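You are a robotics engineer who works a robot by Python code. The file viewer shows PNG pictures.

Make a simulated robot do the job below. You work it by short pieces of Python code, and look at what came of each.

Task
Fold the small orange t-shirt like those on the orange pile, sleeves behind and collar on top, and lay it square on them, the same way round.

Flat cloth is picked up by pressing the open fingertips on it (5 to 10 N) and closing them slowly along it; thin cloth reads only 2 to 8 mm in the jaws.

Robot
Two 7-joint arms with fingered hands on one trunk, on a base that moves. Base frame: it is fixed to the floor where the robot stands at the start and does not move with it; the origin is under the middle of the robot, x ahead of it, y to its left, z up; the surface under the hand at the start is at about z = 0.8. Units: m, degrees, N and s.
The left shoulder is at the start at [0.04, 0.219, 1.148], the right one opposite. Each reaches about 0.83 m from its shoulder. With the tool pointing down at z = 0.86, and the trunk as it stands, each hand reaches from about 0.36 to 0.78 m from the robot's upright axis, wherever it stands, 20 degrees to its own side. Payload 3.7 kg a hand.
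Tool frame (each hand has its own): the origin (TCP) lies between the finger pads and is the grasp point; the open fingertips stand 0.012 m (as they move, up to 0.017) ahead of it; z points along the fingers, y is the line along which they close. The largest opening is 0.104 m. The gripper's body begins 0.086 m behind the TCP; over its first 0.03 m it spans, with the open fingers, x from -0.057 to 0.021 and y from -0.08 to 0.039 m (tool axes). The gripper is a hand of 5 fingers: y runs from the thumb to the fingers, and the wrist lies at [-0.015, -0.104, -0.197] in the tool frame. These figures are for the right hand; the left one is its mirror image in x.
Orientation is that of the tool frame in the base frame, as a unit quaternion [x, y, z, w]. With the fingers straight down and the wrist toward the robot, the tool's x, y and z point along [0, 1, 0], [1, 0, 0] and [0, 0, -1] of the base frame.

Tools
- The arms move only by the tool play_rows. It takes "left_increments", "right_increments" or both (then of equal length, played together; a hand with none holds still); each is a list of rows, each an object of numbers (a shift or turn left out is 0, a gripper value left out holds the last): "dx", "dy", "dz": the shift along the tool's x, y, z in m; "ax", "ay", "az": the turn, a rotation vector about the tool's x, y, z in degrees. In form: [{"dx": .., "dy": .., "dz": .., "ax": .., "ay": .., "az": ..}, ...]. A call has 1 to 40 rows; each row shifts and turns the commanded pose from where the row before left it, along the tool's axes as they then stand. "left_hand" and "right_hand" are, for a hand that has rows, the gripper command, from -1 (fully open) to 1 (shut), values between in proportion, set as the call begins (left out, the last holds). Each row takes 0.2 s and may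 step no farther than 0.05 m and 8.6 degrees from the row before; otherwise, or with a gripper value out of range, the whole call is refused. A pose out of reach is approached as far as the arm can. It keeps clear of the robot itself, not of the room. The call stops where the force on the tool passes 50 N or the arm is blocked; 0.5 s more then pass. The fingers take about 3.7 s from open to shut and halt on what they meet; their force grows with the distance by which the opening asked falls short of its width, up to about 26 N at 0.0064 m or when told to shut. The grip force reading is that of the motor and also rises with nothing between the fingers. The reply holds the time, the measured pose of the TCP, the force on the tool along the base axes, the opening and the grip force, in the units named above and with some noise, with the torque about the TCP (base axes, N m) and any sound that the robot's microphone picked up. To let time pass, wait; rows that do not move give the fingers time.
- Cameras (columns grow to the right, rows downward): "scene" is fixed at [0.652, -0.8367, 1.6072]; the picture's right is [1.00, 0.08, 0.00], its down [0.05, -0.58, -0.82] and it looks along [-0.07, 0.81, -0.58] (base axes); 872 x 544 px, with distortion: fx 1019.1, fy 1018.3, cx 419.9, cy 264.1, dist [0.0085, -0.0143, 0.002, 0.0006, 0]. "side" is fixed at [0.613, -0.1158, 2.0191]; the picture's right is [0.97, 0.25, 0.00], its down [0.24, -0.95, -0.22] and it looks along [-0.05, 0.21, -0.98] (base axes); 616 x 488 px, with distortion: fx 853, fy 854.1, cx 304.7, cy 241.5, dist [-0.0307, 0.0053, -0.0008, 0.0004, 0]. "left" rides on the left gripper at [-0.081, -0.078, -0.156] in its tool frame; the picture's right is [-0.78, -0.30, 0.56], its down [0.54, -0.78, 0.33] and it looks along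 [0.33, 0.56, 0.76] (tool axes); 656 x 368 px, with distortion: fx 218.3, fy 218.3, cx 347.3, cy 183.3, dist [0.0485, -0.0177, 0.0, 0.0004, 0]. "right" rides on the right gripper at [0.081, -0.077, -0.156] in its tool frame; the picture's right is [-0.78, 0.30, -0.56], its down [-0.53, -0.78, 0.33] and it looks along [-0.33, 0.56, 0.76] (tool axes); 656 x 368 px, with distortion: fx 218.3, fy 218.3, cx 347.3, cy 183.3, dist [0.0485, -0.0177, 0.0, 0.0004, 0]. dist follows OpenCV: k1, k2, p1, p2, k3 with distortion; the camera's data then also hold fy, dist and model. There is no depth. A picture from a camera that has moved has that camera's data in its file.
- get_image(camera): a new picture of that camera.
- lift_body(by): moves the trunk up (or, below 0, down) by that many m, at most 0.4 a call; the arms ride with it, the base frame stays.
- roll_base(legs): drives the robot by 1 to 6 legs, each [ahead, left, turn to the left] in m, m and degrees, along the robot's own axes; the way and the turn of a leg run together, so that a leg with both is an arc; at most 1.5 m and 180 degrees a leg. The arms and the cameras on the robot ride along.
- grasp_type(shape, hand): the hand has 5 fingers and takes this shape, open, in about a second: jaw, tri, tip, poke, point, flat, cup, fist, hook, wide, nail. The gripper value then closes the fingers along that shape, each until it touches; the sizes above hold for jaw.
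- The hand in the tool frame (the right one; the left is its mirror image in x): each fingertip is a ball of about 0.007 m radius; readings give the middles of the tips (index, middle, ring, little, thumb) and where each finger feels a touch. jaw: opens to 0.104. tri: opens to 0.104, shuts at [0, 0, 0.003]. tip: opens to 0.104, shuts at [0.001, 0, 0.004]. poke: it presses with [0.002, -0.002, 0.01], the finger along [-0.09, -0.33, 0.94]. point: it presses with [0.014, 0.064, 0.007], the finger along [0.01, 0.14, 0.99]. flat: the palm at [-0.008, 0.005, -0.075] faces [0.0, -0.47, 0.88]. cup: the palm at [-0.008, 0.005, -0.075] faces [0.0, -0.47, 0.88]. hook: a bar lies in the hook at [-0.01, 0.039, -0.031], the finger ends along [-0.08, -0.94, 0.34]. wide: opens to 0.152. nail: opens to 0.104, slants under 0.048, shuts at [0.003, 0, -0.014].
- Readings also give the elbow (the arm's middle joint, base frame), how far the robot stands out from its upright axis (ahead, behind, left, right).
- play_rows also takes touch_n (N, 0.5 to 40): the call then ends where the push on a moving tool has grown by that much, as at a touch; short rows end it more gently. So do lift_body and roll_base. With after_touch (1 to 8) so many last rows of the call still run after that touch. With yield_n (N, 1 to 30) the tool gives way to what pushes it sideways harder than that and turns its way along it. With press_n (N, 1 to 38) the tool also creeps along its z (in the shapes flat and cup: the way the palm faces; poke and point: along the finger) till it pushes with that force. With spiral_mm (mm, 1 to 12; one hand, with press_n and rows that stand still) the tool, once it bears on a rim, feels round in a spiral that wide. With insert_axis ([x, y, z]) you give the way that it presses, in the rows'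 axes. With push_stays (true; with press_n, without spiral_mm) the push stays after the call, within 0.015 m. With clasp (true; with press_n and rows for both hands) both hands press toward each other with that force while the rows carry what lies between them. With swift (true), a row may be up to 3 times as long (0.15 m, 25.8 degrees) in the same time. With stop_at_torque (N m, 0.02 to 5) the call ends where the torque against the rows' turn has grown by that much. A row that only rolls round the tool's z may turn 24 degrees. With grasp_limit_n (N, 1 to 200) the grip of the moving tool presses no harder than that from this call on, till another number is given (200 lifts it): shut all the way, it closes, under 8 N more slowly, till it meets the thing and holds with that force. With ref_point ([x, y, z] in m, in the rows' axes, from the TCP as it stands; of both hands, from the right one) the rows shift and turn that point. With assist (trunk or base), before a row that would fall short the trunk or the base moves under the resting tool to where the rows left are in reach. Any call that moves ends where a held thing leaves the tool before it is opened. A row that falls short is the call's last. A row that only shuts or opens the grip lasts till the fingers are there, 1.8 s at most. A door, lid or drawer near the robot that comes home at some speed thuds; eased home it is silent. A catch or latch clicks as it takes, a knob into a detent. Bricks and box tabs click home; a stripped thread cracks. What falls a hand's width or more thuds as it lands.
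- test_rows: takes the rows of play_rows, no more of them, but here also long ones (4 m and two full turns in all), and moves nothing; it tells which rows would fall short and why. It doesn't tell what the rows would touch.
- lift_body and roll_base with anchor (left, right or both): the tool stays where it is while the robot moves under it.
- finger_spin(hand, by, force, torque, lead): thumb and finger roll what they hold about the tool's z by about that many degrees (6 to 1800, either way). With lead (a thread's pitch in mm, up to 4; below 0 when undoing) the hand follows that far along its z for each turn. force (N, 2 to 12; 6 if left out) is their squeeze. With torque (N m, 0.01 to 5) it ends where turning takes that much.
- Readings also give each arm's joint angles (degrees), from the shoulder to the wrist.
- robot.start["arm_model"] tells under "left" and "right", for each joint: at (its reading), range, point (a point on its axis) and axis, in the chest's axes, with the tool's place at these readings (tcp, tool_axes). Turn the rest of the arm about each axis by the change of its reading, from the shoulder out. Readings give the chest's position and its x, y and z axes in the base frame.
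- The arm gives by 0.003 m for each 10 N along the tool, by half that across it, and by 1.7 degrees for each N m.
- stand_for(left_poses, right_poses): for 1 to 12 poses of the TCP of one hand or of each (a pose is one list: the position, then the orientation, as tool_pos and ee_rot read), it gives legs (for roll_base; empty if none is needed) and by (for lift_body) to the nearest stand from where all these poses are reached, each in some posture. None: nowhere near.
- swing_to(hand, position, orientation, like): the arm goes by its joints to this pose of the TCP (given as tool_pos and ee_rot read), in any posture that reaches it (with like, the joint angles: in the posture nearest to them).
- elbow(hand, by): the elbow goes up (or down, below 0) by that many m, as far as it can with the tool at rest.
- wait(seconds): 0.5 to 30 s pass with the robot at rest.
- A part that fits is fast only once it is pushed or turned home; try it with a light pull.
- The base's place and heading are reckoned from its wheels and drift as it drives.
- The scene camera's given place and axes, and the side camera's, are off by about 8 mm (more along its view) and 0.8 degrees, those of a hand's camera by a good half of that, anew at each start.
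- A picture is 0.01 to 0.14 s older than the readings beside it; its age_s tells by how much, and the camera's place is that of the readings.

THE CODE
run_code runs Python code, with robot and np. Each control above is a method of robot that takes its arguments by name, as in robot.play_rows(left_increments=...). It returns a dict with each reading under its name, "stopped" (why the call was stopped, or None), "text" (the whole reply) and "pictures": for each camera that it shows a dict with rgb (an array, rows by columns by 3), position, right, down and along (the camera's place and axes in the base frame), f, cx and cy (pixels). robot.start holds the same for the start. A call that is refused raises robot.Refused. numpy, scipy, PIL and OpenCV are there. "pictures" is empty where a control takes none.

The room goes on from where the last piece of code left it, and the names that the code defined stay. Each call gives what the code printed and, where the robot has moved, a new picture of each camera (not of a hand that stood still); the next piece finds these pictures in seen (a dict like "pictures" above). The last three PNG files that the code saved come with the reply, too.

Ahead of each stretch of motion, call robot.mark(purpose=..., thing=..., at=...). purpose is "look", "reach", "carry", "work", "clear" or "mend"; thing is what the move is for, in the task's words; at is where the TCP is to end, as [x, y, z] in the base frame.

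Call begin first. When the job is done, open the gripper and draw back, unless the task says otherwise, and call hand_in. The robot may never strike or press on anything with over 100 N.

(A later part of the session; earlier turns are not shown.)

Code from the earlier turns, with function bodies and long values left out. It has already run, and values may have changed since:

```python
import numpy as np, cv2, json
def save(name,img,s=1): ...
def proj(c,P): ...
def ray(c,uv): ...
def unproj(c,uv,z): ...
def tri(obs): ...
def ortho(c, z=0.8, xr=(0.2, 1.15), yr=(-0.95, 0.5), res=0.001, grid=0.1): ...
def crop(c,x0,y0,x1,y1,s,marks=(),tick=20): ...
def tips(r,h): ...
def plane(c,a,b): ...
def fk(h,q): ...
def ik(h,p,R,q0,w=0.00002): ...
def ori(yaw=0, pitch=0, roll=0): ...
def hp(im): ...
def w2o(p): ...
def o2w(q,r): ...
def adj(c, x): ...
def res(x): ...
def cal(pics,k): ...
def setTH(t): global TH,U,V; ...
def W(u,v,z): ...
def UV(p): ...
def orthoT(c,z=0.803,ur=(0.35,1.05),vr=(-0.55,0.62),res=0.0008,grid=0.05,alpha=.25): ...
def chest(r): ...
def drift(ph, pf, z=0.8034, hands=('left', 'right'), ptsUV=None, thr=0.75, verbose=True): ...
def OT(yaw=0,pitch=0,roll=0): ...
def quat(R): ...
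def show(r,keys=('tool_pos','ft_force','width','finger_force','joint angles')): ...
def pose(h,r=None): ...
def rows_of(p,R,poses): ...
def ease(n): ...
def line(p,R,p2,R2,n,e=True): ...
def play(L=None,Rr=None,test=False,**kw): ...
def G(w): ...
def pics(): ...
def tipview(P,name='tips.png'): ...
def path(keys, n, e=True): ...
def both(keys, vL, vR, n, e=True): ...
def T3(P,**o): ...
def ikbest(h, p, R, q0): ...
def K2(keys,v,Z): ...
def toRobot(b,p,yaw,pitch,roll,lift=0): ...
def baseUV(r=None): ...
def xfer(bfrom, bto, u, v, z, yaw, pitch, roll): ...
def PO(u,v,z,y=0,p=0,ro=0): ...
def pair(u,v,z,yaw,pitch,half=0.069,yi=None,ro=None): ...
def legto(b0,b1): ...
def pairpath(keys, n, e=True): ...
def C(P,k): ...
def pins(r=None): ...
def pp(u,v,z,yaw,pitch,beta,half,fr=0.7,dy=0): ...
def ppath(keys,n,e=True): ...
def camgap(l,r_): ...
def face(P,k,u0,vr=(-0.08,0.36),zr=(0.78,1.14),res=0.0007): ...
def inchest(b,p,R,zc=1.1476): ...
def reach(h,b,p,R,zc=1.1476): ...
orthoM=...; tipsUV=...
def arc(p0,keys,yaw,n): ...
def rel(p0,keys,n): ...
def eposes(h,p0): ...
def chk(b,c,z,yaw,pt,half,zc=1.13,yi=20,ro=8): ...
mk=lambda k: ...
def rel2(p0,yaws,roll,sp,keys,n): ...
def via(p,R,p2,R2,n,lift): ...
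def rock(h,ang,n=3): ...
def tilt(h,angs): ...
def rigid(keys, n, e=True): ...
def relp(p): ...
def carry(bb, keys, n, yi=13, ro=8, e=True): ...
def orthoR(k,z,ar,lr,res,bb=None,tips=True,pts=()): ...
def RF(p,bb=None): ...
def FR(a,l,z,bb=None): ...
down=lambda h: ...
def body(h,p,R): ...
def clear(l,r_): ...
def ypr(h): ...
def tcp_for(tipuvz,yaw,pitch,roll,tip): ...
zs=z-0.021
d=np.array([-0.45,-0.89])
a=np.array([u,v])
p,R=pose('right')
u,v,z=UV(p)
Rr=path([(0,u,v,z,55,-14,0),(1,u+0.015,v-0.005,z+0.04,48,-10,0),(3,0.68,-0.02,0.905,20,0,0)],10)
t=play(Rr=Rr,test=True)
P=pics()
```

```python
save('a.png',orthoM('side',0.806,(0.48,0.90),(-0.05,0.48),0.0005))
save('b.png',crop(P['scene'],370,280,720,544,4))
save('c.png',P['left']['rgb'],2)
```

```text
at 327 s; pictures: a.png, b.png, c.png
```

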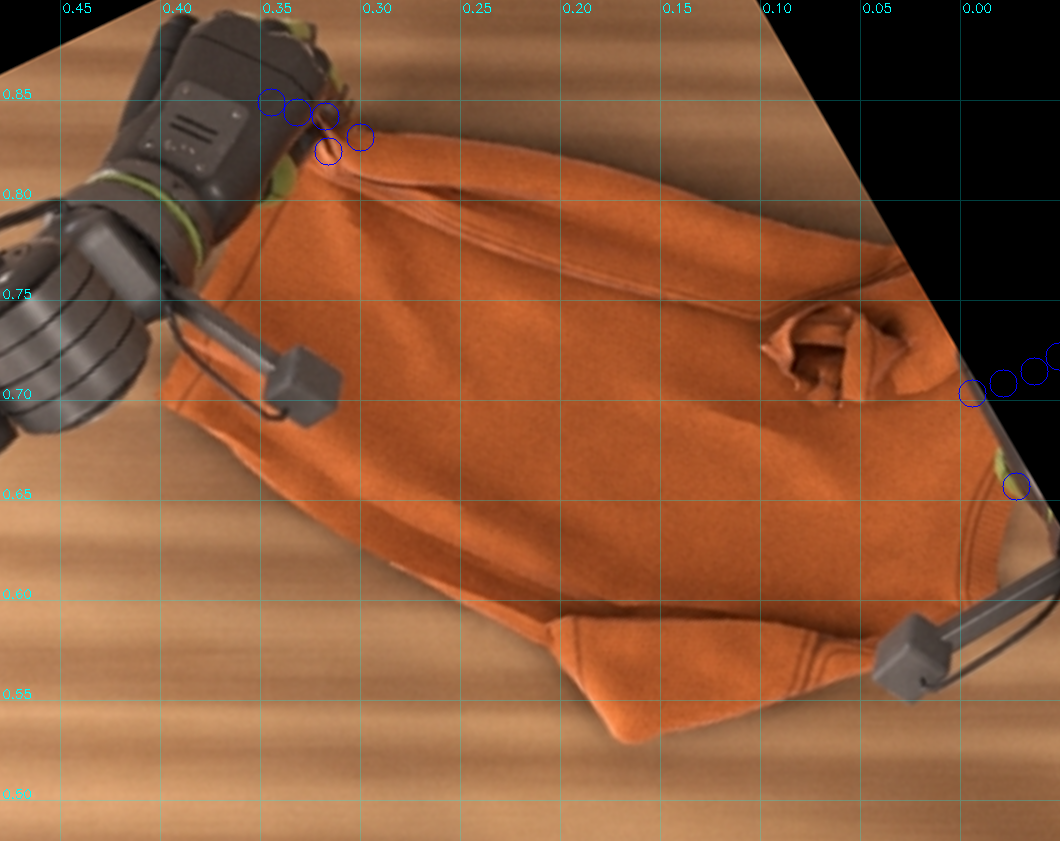

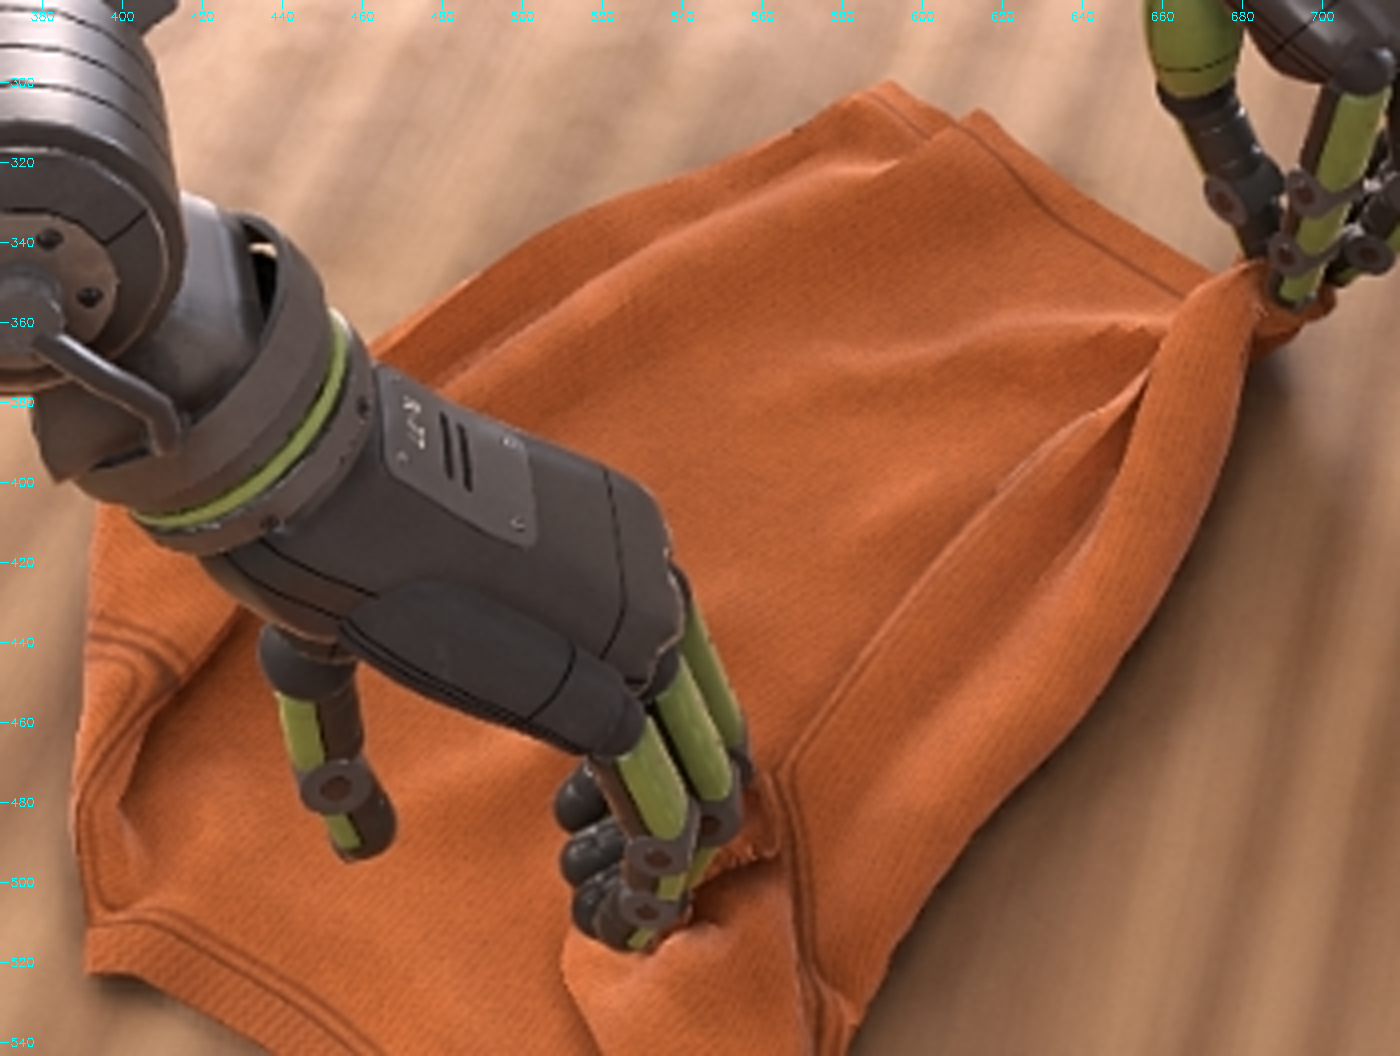

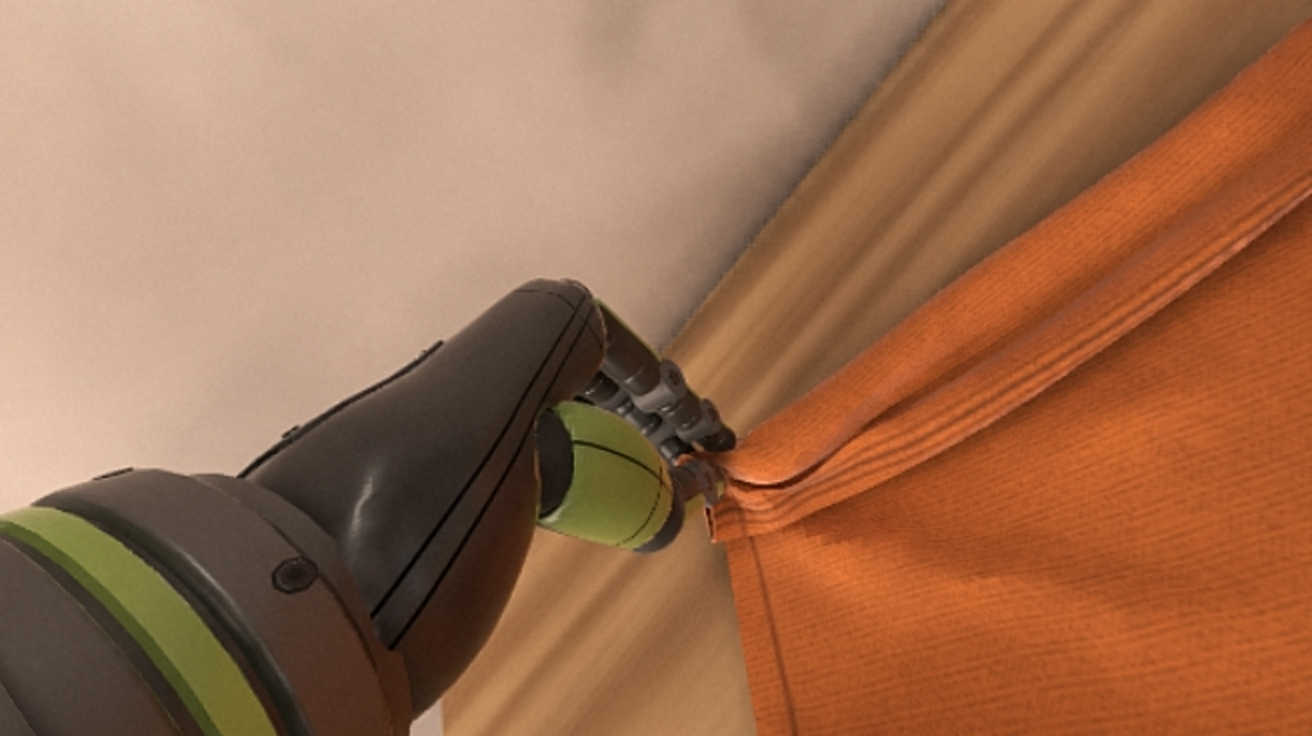

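```python
save('a.png',np.hstack([crop(P['side'],355,410,430,488,10,tick=10),crop(P['right'],245,128,323,206,10,tick=10)]))
```

```text
at 327 s; pictures: a.png
```

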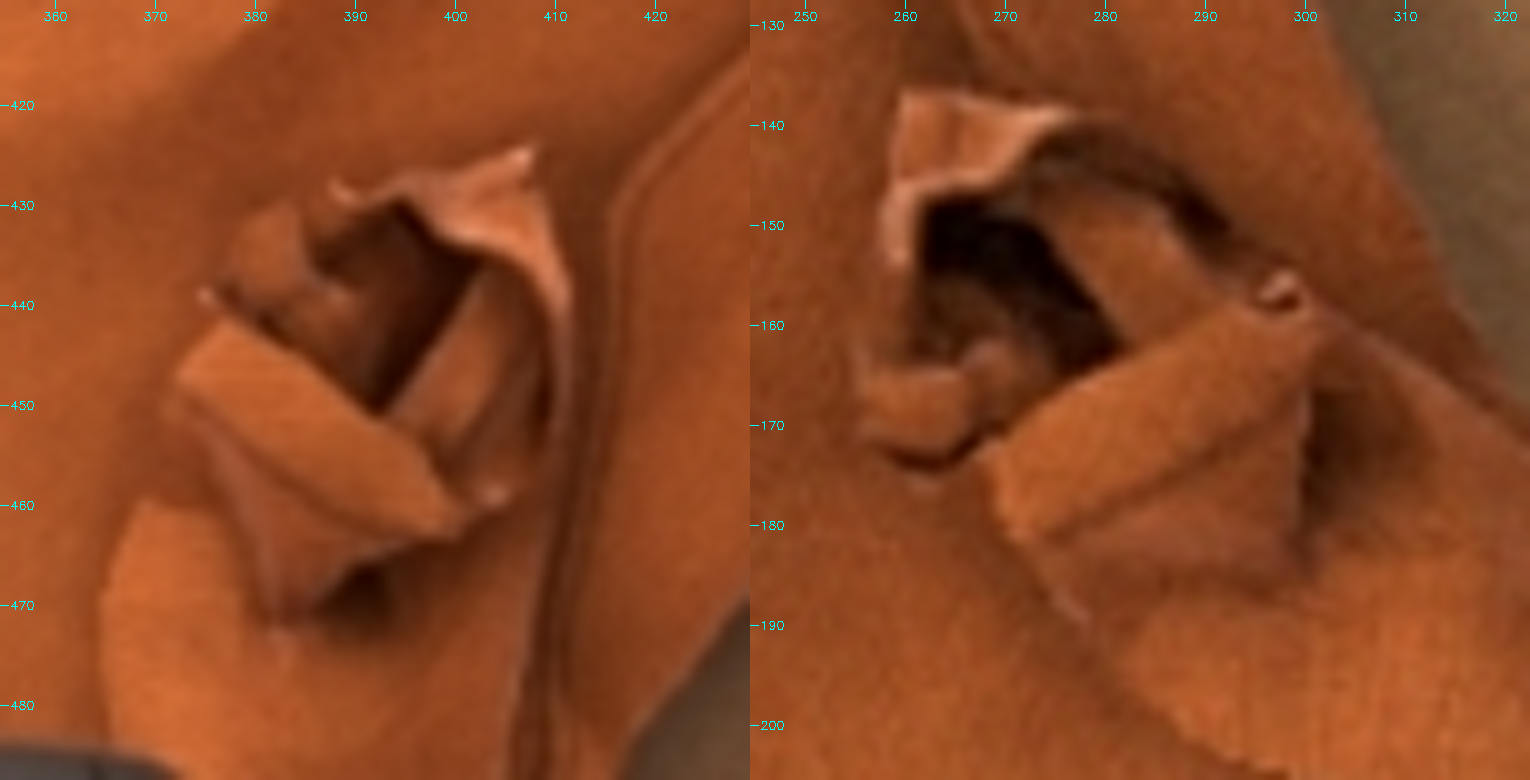

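```python
for s_,r_ in [((407.5,424.5),(259.7,137)),((404,459),(298,156)),((372,447),(270,180)),((377,441.5),(268,173)),((388,428),(259,153.5)),((383,472),(299,186))]:
    T3(P,side=s_,right=r_)
```

```text
[0.726  0.1016 0.8063] [[0.1, -1.4], [1.5, 0.8]]
[0.7438 0.0569 0.8178] [[0.2, -0.4], [0.4, 0.3]]
[0.6983 0.0509 0.8085] [[0.5, -1.7], [1.7, 1.3]]
[0.7007 0.0597 0.8112] [[0.3, -1.0], [1.0, 0.7]]
[0.7044 0.0827 0.8184] [[0.1, -0.8], [0.9, 0.5]]
[0.7294 0.0267 0.7961] [[0.0, 0.0], [-0.0, -0.0]]
at 327 s; pictures: none, as the robot has not moved
```

```python
p,R=pose('right');u,v,z=UV(p)
robot.mark(purpose='reach',thing='small orange t-shirt: far cuff',at=W(0.703,0.060,0.823).round(3).tolist())
Rr=path([(0,u,v,z,20,0,0),(2,0.701,0.052,0.862,20,0,0),(2.6,0.703,0.060,0.842,20,0,0),(3.2,0.703,0.060,0.823,20,0,0)],8)
r=play(Rr=Rr,right_hand=G(0.028))
P=pics();i0=crop(P['right'],260,150,400,290,5)
print(tipsUV('right').round(4))
save('a.png',np.hstack([orthoM('right',0.81,(0.64,0.80),(-0.02,0.14),0.16/700)[:700],i0]))
```

```text
t 328.7 stopped None
left uvz [0.8322 0.3061 0.8452] ypr [-26.4  12.1  -0.1] F [-0.4 -0.1  0.4] w 0.0 gf 26.1 q [51, 50, -56, 101, 36, -56, 43]
right uvz [0.7025 0.0607 0.8231] ypr [20.1  0.1  0.2] F [0.6 0.1 1.1] w 0.0265 gf 0.1 q [48, 21, -48, 93, 43, -74, 11]
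[[0.7205 0.0734 0.8192]
 [0.7261 0.0576 0.8191]
 [0.7309 0.0422 0.8215]
 [0.7399 0.0286 0.8349]
 [0.6817 0.0534 0.8202]]
at 329 s; pictures: scene, right, side, a.png
```

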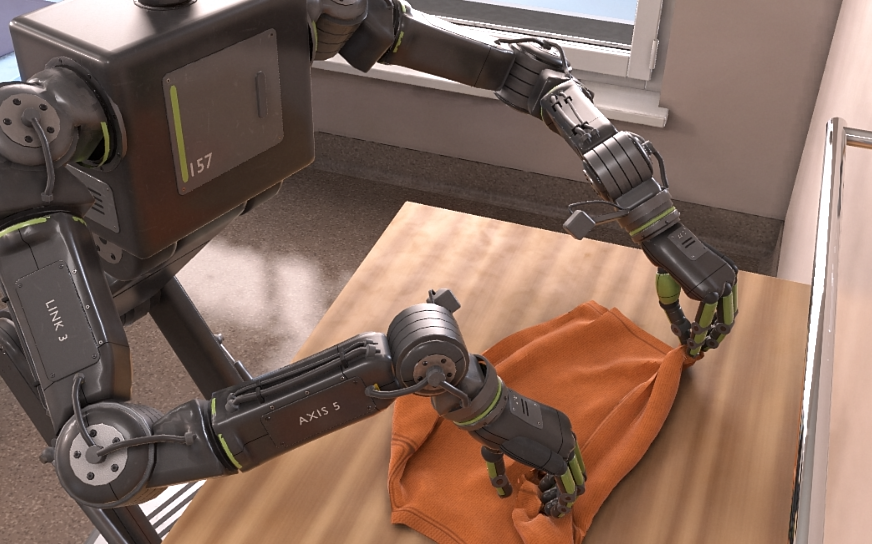

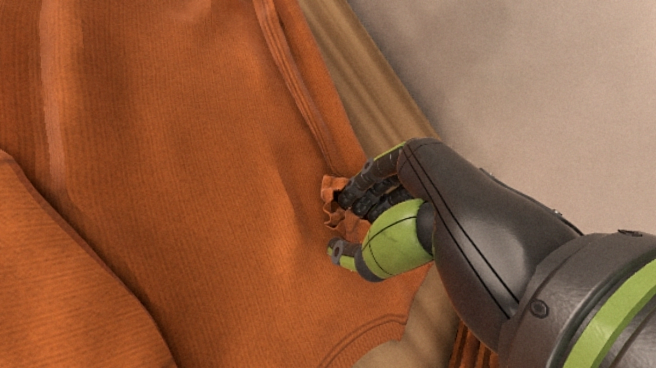

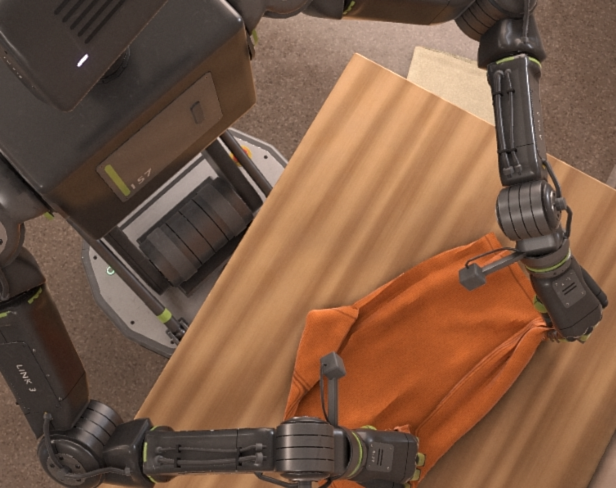

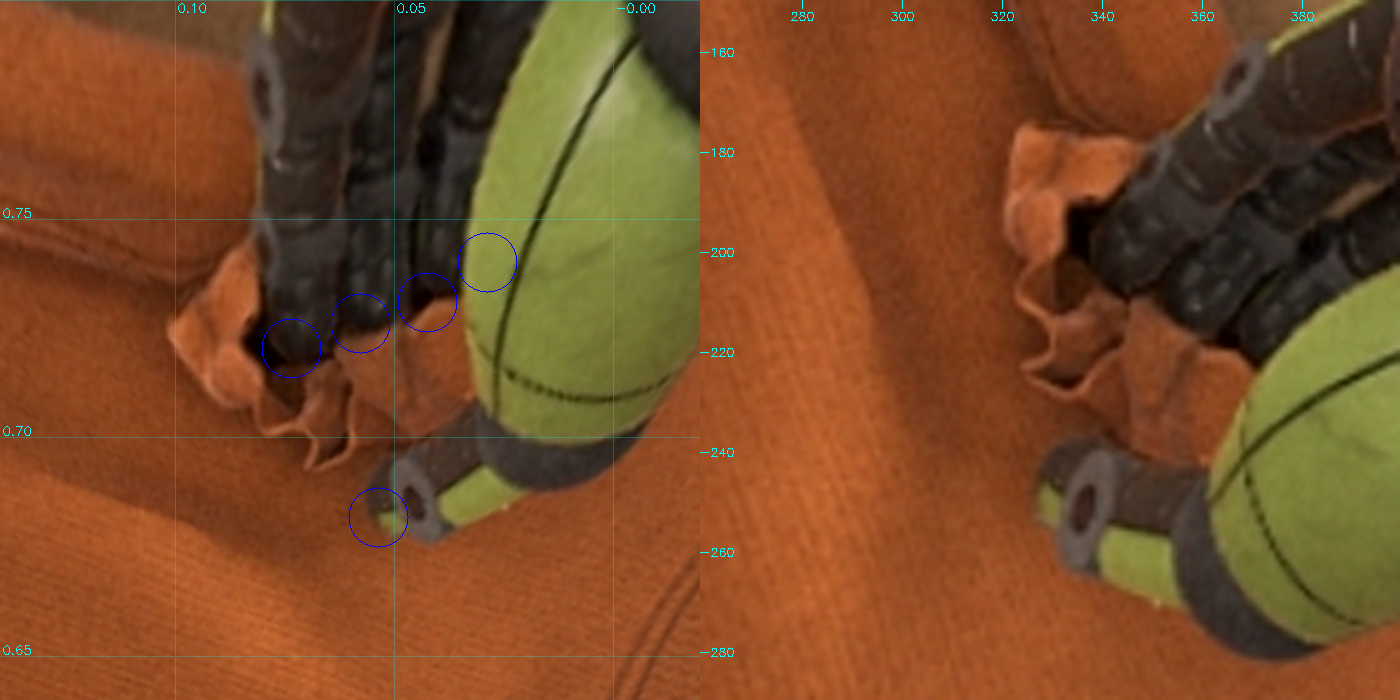

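```python
r=robot.play_rows(right_increments=[{}]*6,right_hand=1);show(r)
p,R=pose('right');u,v,z=UV(p)
robot.mark(purpose='mend',thing='small orange t-shirt: pull the far sleeve straight',at=W(0.70,0.045,0.895).round(3).tolist())
r=play(Rr=path([(0,u,v,z,20,0,0),(1,0.70,0.055,0.86,12,0,0),(2,0.695,0.048,0.895,0,0,0)],7))
P=pics()
save('b.png',crop(P['right'],180,80,460,340,4))
```

```text
t 331.5 stopped None
left uvz [0.8322 0.3061 0.8452] ypr [-26.4  12.1  -0.1] F [-0.4 -0.2  0.2] w 0.0 gf 25.8 q [51, 50, -56, 101, 36, -56, 43]
right uvz [0.7026 0.0606 0.8233] ypr [20.1  0.1  0.2] F [ 0.6 -0.   1.2] w 0.0 gf 26.4 q [48, 21, -48, 93, 43, -74, 11]
t 333.4 stopped None
left uvz [0.8322 0.3062 0.8452] ypr [-26.4  12.2  -0.2] F [-0.5 -0.4  0.3] w 0.0 gf 25.4 q [51, 50, -56, 101, 36, -56, 43]
right uvz [0.6951 0.0482 0.8953] ypr [-0.3 -0.  -0.4] F [0.6 0.4 0.6] w 0.0 gf 25.9 q [53, 19, -46, 102, 33, -92, 33]
at 333 s; pictures: scene, right, side, b.png
```

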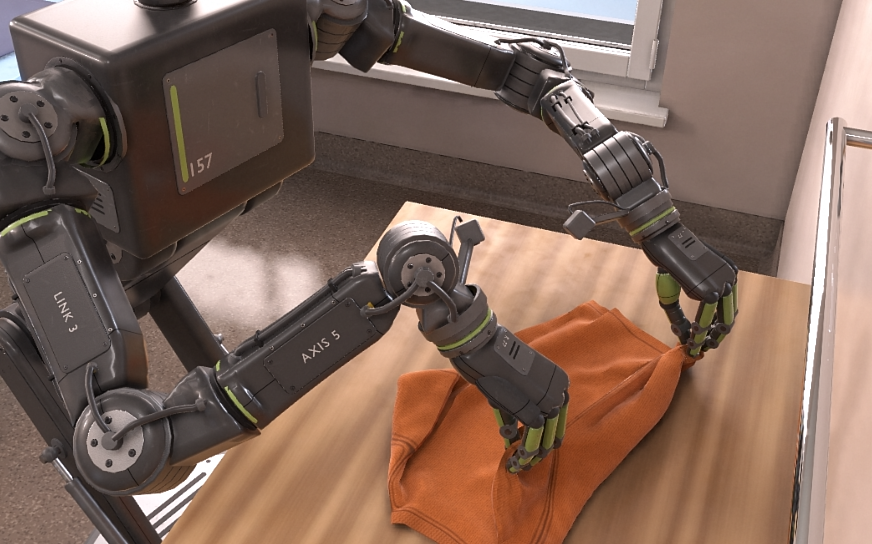

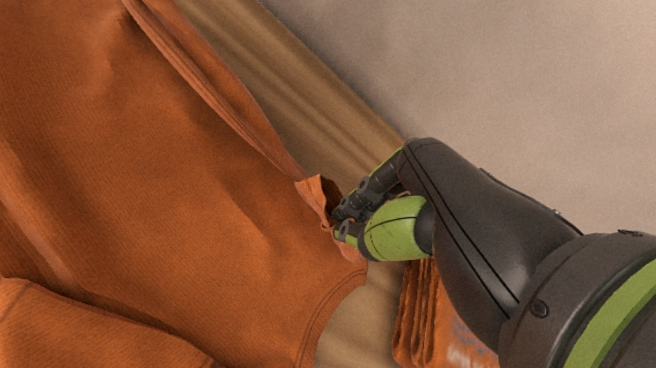

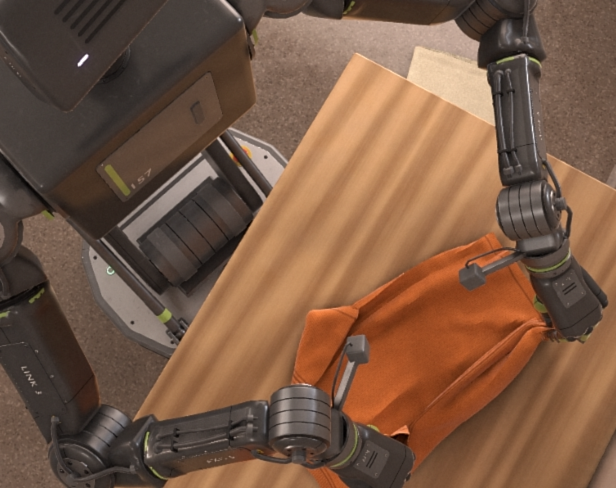

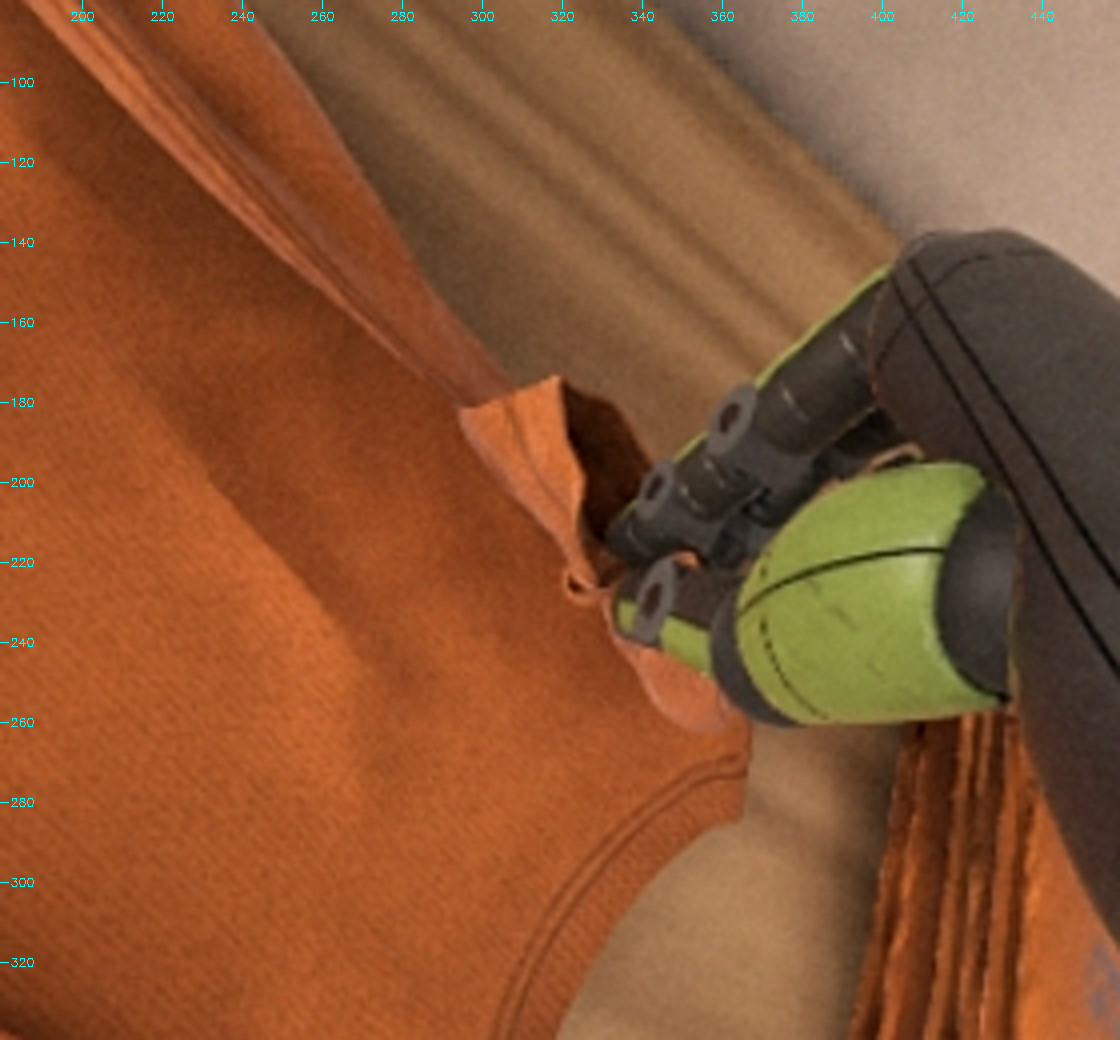

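```python
p,R=pose('right');u,v,z=UV(p)
robot.mark(purpose='work',thing='small orange t-shirt: fold the far sleeve behind',at=W(0.63,0.06,0.84).round(3).tolist())
r=play(Rr=path([(0,u,v,z,0,0,0),(1,0.665,0.048,0.893,-8,-4,0),(2,0.632,0.058,0.85,-15,-8,0)],8))
P=pics()
save('a.png',np.hstack([orthoM('side',0.808,(0.50,0.88),(-0.10,0.26),0.0006),orthoM('right',0.808,(0.50,0.88),(-0.10,0.26),0.0006)]))
save('b.png',crop(P['scene'],370,340,680,544,4))
```

```text
t 335.5 stopped None
left uvz [0.832  0.306  0.8452] ypr [-26.4  12.2  -0.2] F [-1.2 -1.2  0.3] w 0.0 gf 26.3 q [51, 50, -56, 101, 36, -56, 43]
right uvz [0.6311 0.0583 0.8497] ypr [-14.7  -8.4   0.1] F [1.4 1.1 0.5] w 0.0 gf 25.8 q [46, 19, -47, 109, 27, -104, 50]
at 335 s; pictures: scene, right, side, a.png, b.png
```

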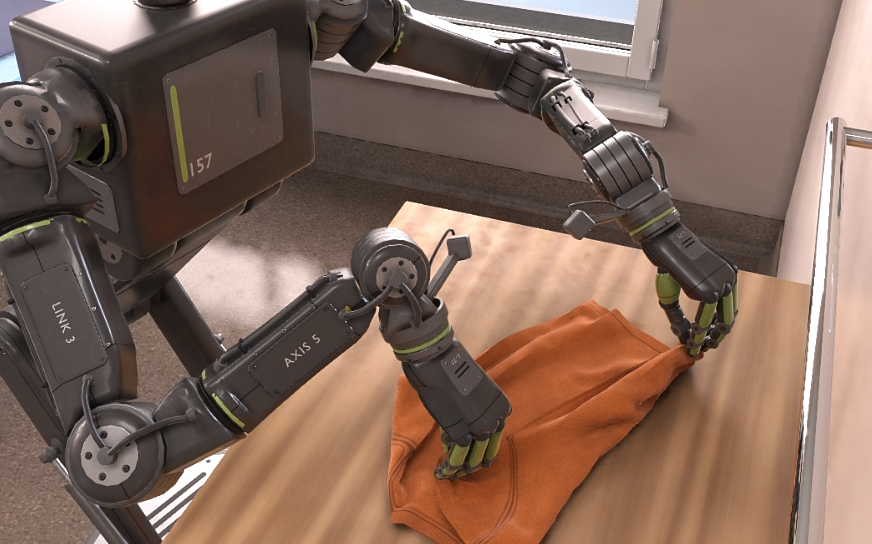

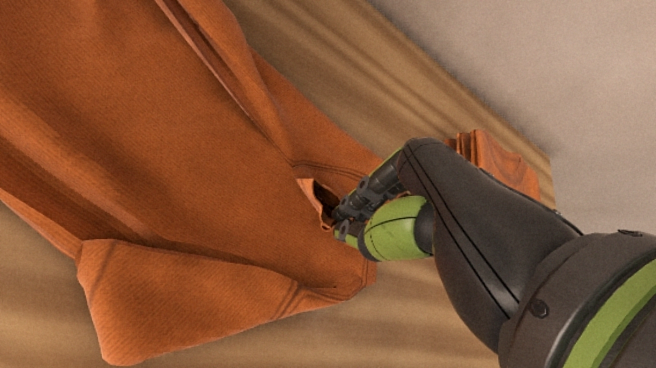

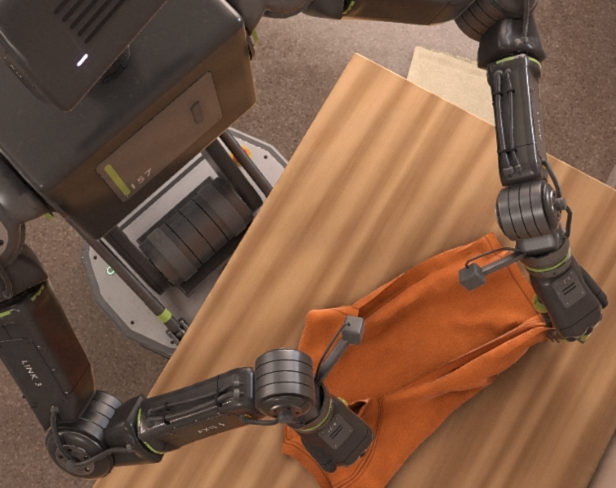

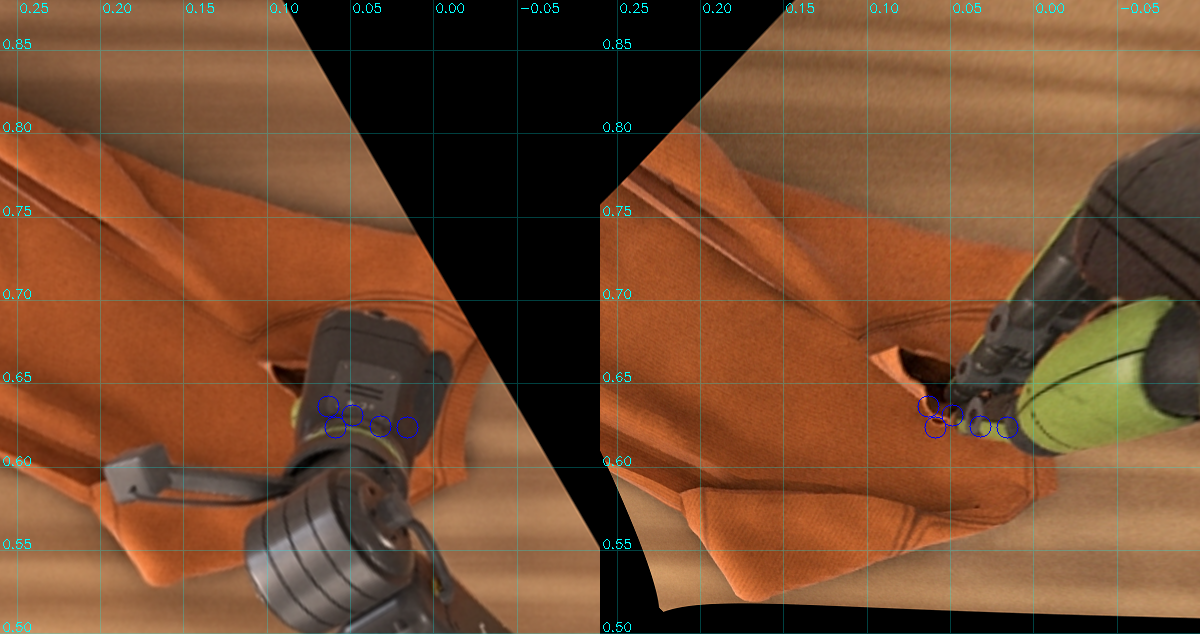

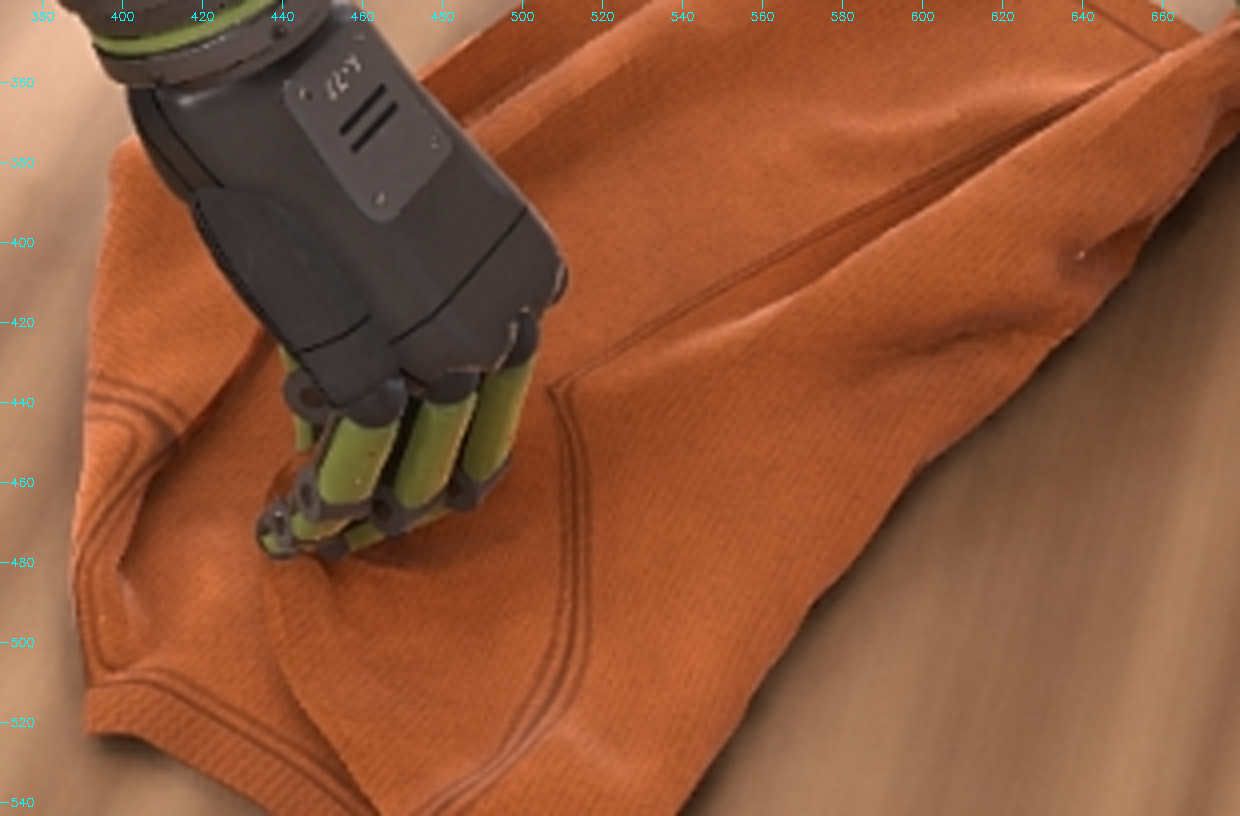

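```python
ul=UV(pose('left')[0]);ur=UV(pose('right')[0]);yl=ypr('left');yr=ypr('right')
robot.mark(purpose='clear',thing='small orange t-shirt: let go of far cuff and hem',at=W(0.60,0.16,0.875).round(3).tolist())
L=path([(0,*ul,*yl),(1,ul[0]-0.002,ul[1]-0.003,0.826,yl[0],8,0),(2,ul[0]-0.002,ul[1]-0.003,0.825,yl[0],8,0)],6)
Rr=path([(0,*ur,*yr),(1,ur[0]+0.001,ur[1]+0.006,0.83,yr[0],-6,0),(2,ur[0]+0.001,ur[1]+0.006,0.829,yr[0],-6,0)],6)
r=play(L,Rr,left_hand=G(0.034),right_hand=G(0.028))
ul=UV(pose('left')[0]);ur=UV(pose('right')[0]);yl=ypr('left');yr=ypr('right')
L=path([(0,*ul,*yl),(1,ul[0]+0.002,ul[1]+0.004,0.86,yl[0],8,0),(3,0.745,0.40,0.89,-25,3,0)],10)
Rr=path([(0,*ur,*yr),(1,ur[0],ur[1]+0.004,0.865,yr[0],-4,0),(3,0.59,0.16,0.885,-5,0,0)],10)
print([round(camgap(a,b),3) for a,b in zip(L,Rr)])
t=play(L,Rr,test=True)
if 'every row is in reach' in t['text']:
    r=play(L,Rr)
P=pics()
save('a.png',orthoM('side',0.806,(0.48,0.90),(-0.05,0.48),0.0005))
save('b.png',np.hstack([orthoM('left',0.806,(0.50,0.88),(0.16,0.48),0.0005),orthoM('right',0.806,(0.50,0.88),(-0.06,0.32),0.0005)]))
```

```text
t 336.8 stopped None
left uvz [0.8302 0.3031 0.8253] ypr [-26.5   7.7   0.2] F [-0.3 -0.2  0.8] w 0.0338 gf 0.1 q [52, 48, -58, 98, 38, -58, 40]
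right uvz [0.633  0.0639 0.8294] ypr [-14.5  -6.1   0.4] F [ 0.7 -0.1  0.7] w 0.029 gf 0.0 q [43, 19, -49, 110, 23, -100, 51]
[np.float64(0.159), np.float64(0.161), np.float64(0.162), np.float64(0.162), np.float64(0.162), np.float64(0.162), np.float64(0.161), np.float64(0.16), np.float64(0.159), np.float64(0.158)]
every row is in reach
left fingertips at the last pose, as now bent (base frame): [[0.839, 0.167, 0.887], [0.85, 0.179, 0.887], [0.861, 0.191, 0.891], [0.871, 0.202, 0.903], [0.805, 0.203, 0.885]]
right fingertips at the last pose, as now bent (base frame): [[0.633, -0.005, 0.88], [0.627, -0.021, 0.88], [0.622, -0.036, 0.885], [0.618, -0.051, 0.898], [0.59, 0.005, 0.881]]
t 339.3 stopped None
left uvz [0.7446 0.4002 0.8899] ypr [-25.    3.2   0.2] F [-0.3  0.   0.7] w 0.0338 gf 0.1 q [49, 71, -51, 121, 53, -65, 43]
right uvz [0.5897 0.1603 0.8848] ypr [-5.2  0.5 -0.1] F [ 0.7 -0.   0.5] w 0.029 gf 0.1 q [51, 13, -61, 123, 24, -109, 61]
at 339 s; pictures: scene, right, left, side, a.png, b.png
```

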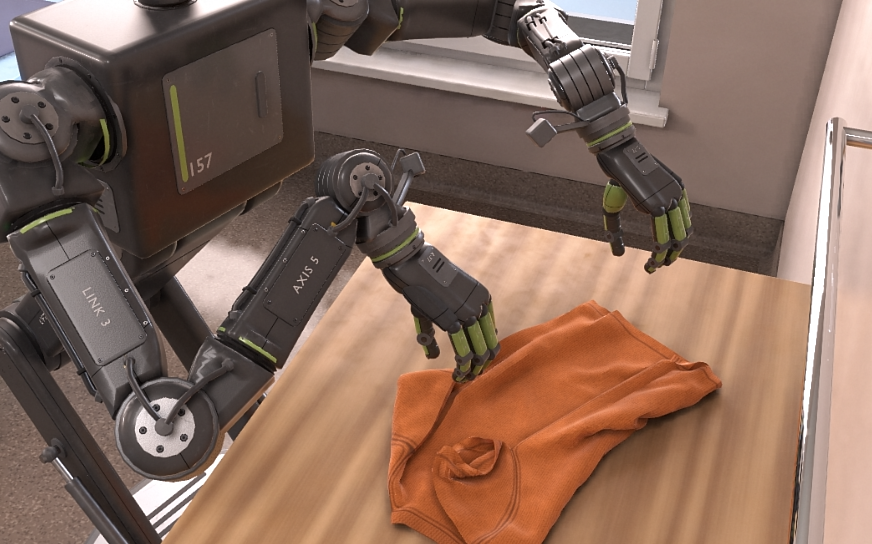

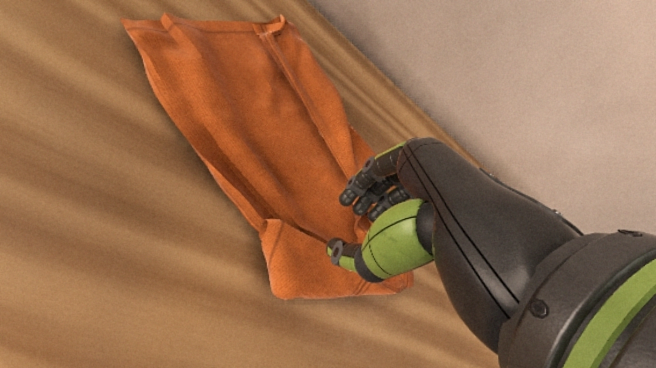

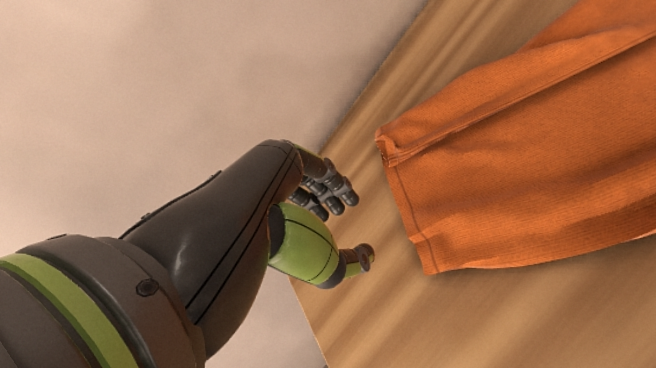

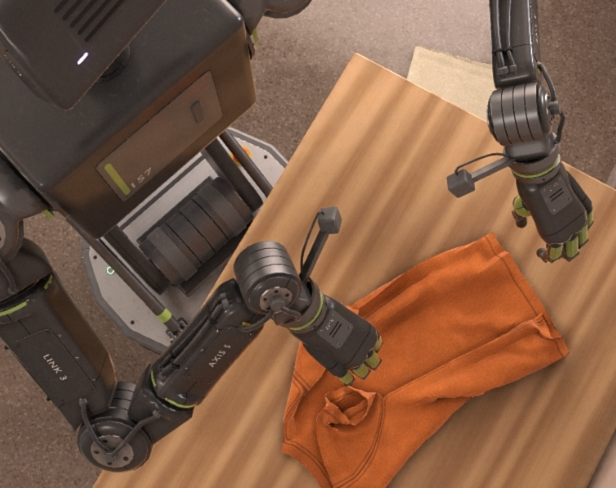

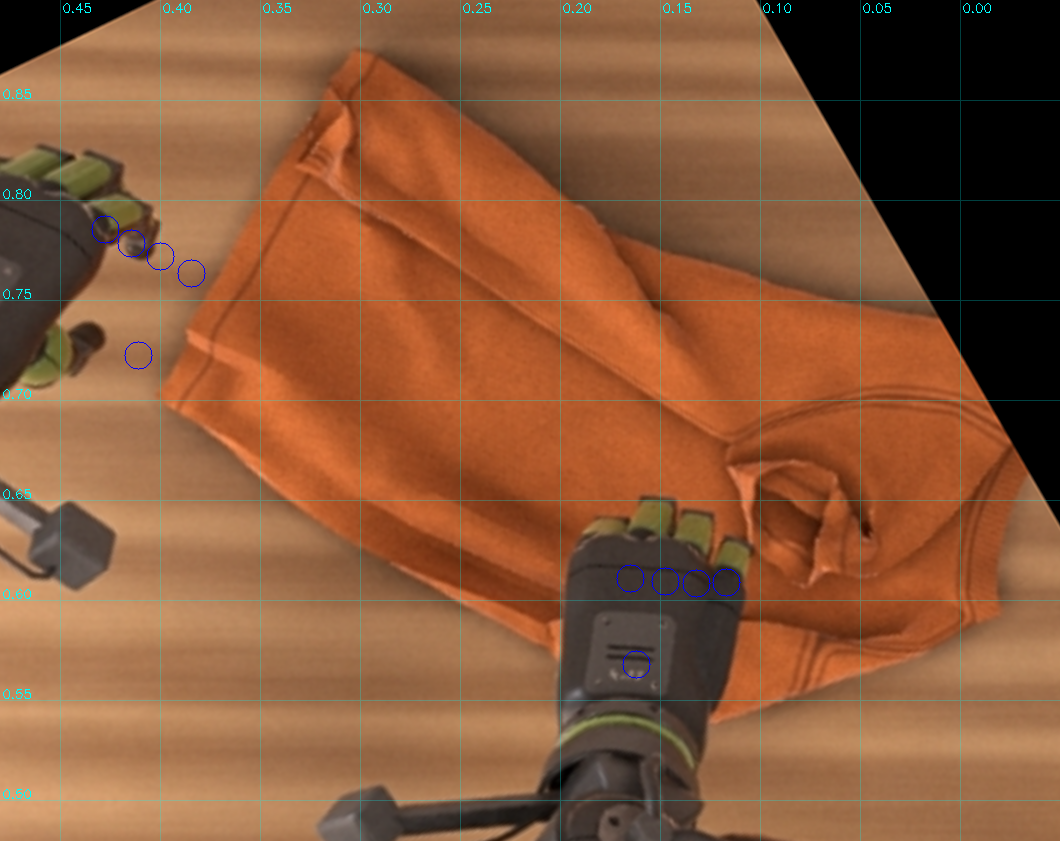

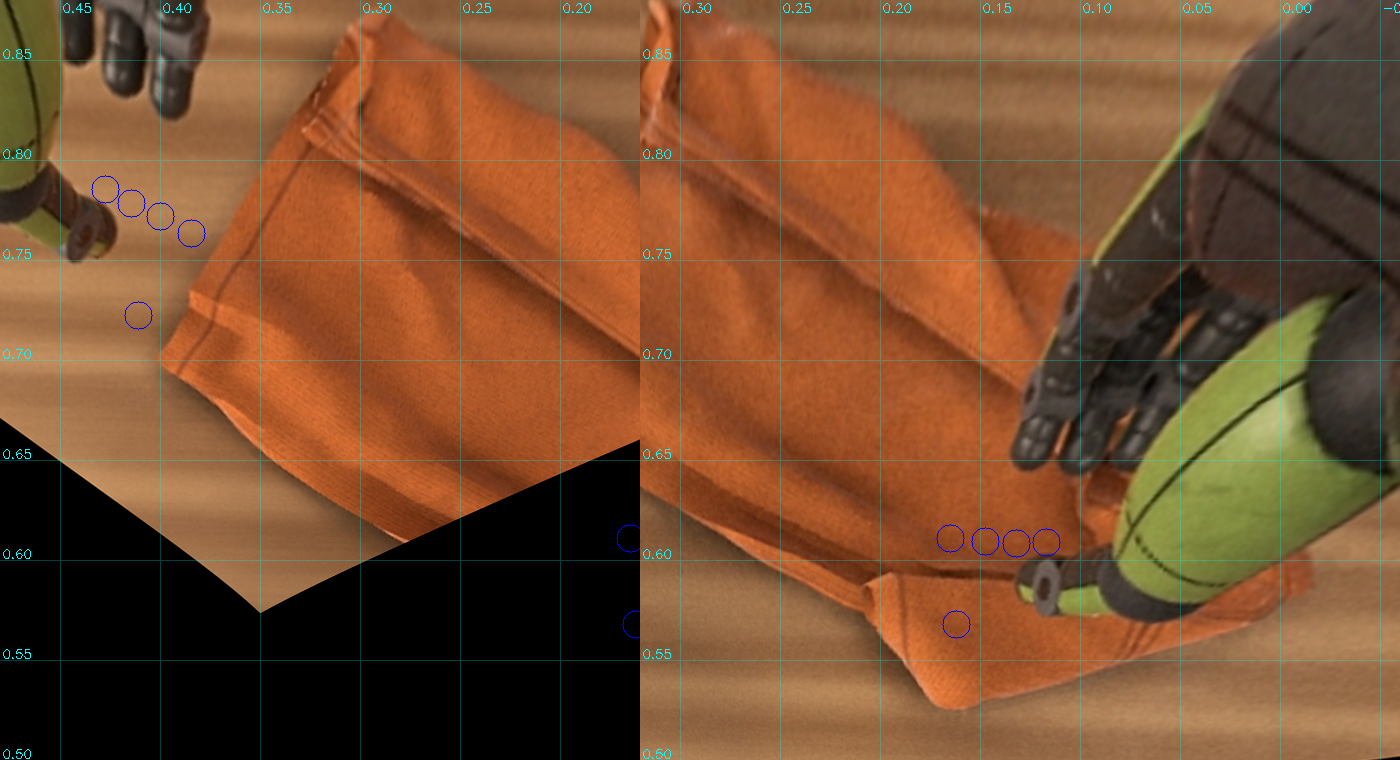

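```python
for c0,ax in (((0.60,0.02),76),((0.61,0.01),72),((0.62,0.0),70),((0.63,-0.03),68)):
    a=np.array([np.cos(np.radians(ax)),np.sin(np.radians(ax))]);hem=np.array(c0)+0.43*a;end=np.array(c0)+0.06*a
    best=[]
    for dv in (0.25,0.29,0.33):
        for hd in (30,36,42):
            b=(0.21,hem[1]-dv,hd);s=chk(b,hem,0.815,ax,0,0.053,1.13,24,8)
            b2=(b[0]-0.215*a[0],b[1]-0.215*a[1],hd);s2=chk(b2,end,0.84,ax,22,0.06,1.13,24,8)
            if max(x[0] for x in s+s2)<0.002: best.append((dv,hd,[x[1:] for x in s],[x[1:] for x in s2]))
    print(c0,ax,hem.round(3));[print('   ',x) for x in best]
print(robot.start['arm_model']['left'].keys() if isinstance(robot.start['arm_model']['left'],dict) else '')
m=robot.start['arm_model']['right']
print([j['range'] for j in m['joints']] if isinstance(m,dict) and 'joints' in m else m)
```

```text
(0.6, 0.02) 76 [0.704 0.437]
    (0.25, 30, [(12, 96, -97), (15, 51, -74)], [(-19, 95, -106), (50, 94, -59)])
    (0.29, 30, [(17, 96, -93), (6, 38, -73)], [(-16, 99, -100), (46, 91, -54)])
    (0.29, 36, [(10, 90, -90), (18, 51, -72)], [(-19, 96, -100), (52, 97, -54)])
    (0.29, 42, [(3, 84, -87), (28, 61, -71)], [(-19, 92, -105), (52, 101, -60)])
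    (0.33, 36, [(14, 88, -86), (9, 37, -71)], [(-11, 99, -100), (46, 93, -56)])
    (0.33, 42, [(7, 82, -83), (20, 50, -71)], [(-15, 95, -100), (50, 98, -56)])
(0.61, 0.01) 72 [0.743 0.419]
    (0.25, 30, [(10, 87, -89), (12, 39, -74)], [(-18, 92, -100), (47, 90, -60)])
    (0.25, 36, [(3, 80, -86), (23, 52, -73)], [(-19, 88, -104), (52, 95, -59)])
    (0.25, 42, [(-3, 73, -81), (34, 61, -71)], [(-19, 84, -108), (62, 100, -52)])
    (0.29, 30, [(14, 86, -86), (0, 16, -71)], [(-10, 96, -100), (42, 87, -59)])
    (0.29, 36, [(6, 79, -82), (15, 40, -72)], [(-14, 92, -100), (48, 93, -58)])
    (0.29, 42, [(0, 72, -79), (26, 52, -71)], [(-18, 88, -100), (56, 98, -54)])
    (0.33, 36, [(10, 77, -79), (3, 15, -69)], [(-6, 95, -100), (45, 90, -55)])
    (0.33, 42, [(2, 70, -75), (18, 39, -70)], [(-10, 91, -100), (50, 95, -55)])
(0.62, 0.0) 70 [0.767 0.404]
    (0.25, 30, [(7, 80, -84), (8, 26, -73)], [(-15, 89, -100), (47, 87, -59)])
    (0.25, 36, [(0, 73, -80), (21, 43, -73)], [(-19, 85, -100), (51, 92, -60)])
    (0.29, 36, [(4, 72, -77), (12, 28, -71)], [(-11, 89, -100), (49, 90, -57)])
    (0.29, 42, [(-3, 64, -72), (25, 44, -71)], [(-15, 84, -100), (53, 95, -57)])
    (0.33, 42, [(0, 61, -69), (15, 28, -70)], [(-9, 87, -99), (50, 92, -55)])
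(0.63, -0.03) 68 [0.791 0.369]
    (0.25, 36, [(-2, 64, -75), (18, 33, -73)], [(-17, 81, -100), (49, 89, -61)])
    (0.29, 42, [(-8, 54, -67), (22, 34, -71)], [(-15, 80, -97), (49, 92, -60)])
dict_keys(['at', 'range', 'point', 'axis', 'slides', 'tcp', 'tool_axes'])
{'at': [72.12, 40.23, -45.89, 102.51, -127.99, 98.67, -136.58], 'range': [[-66.0, 170.0], [-23.0, 147.0], [-147.0, 147.0], [2.0, 144.0], [-164.0, 164.0], [-115.0, 115.0], [-172.0, 172.0]], 'point': [[0.0373, -0.1508, 0.0007], [0.0373, -0.2193, 0.0006], [0.1065, -0.2808, -0.0215], [0.281, -0.4133, -0.0628], [0.3431, -0.3602, -0.0126], [0.4388, -0.2259, 0.0989], [0.4723, -0.2258, 0.0552]], 'axis': [[0.0, -1.0, -0.0002], [-0.3047, 0.0002, -0.9524], [0.7271, -0.6459, -0.2328], [-0.2094, -0.5315, 0.8207], [0.4808, 0.6749, 0.5598], [-0.5422, 0.7306, -0.4151], [0.6088, 0.001, -0.7933]], 'slides': [False, False, False, False, False, False, False], 'tcp': [0.545, -0.2104, -0.0974], 'tool_axes': [[0.0042, 1.0, 0.0045], [1.0, -0.0043, 0.0087], [0.0088, 0.0045, -1.0]]}
at 339 s; pictures: none, as the robot has not moved
```

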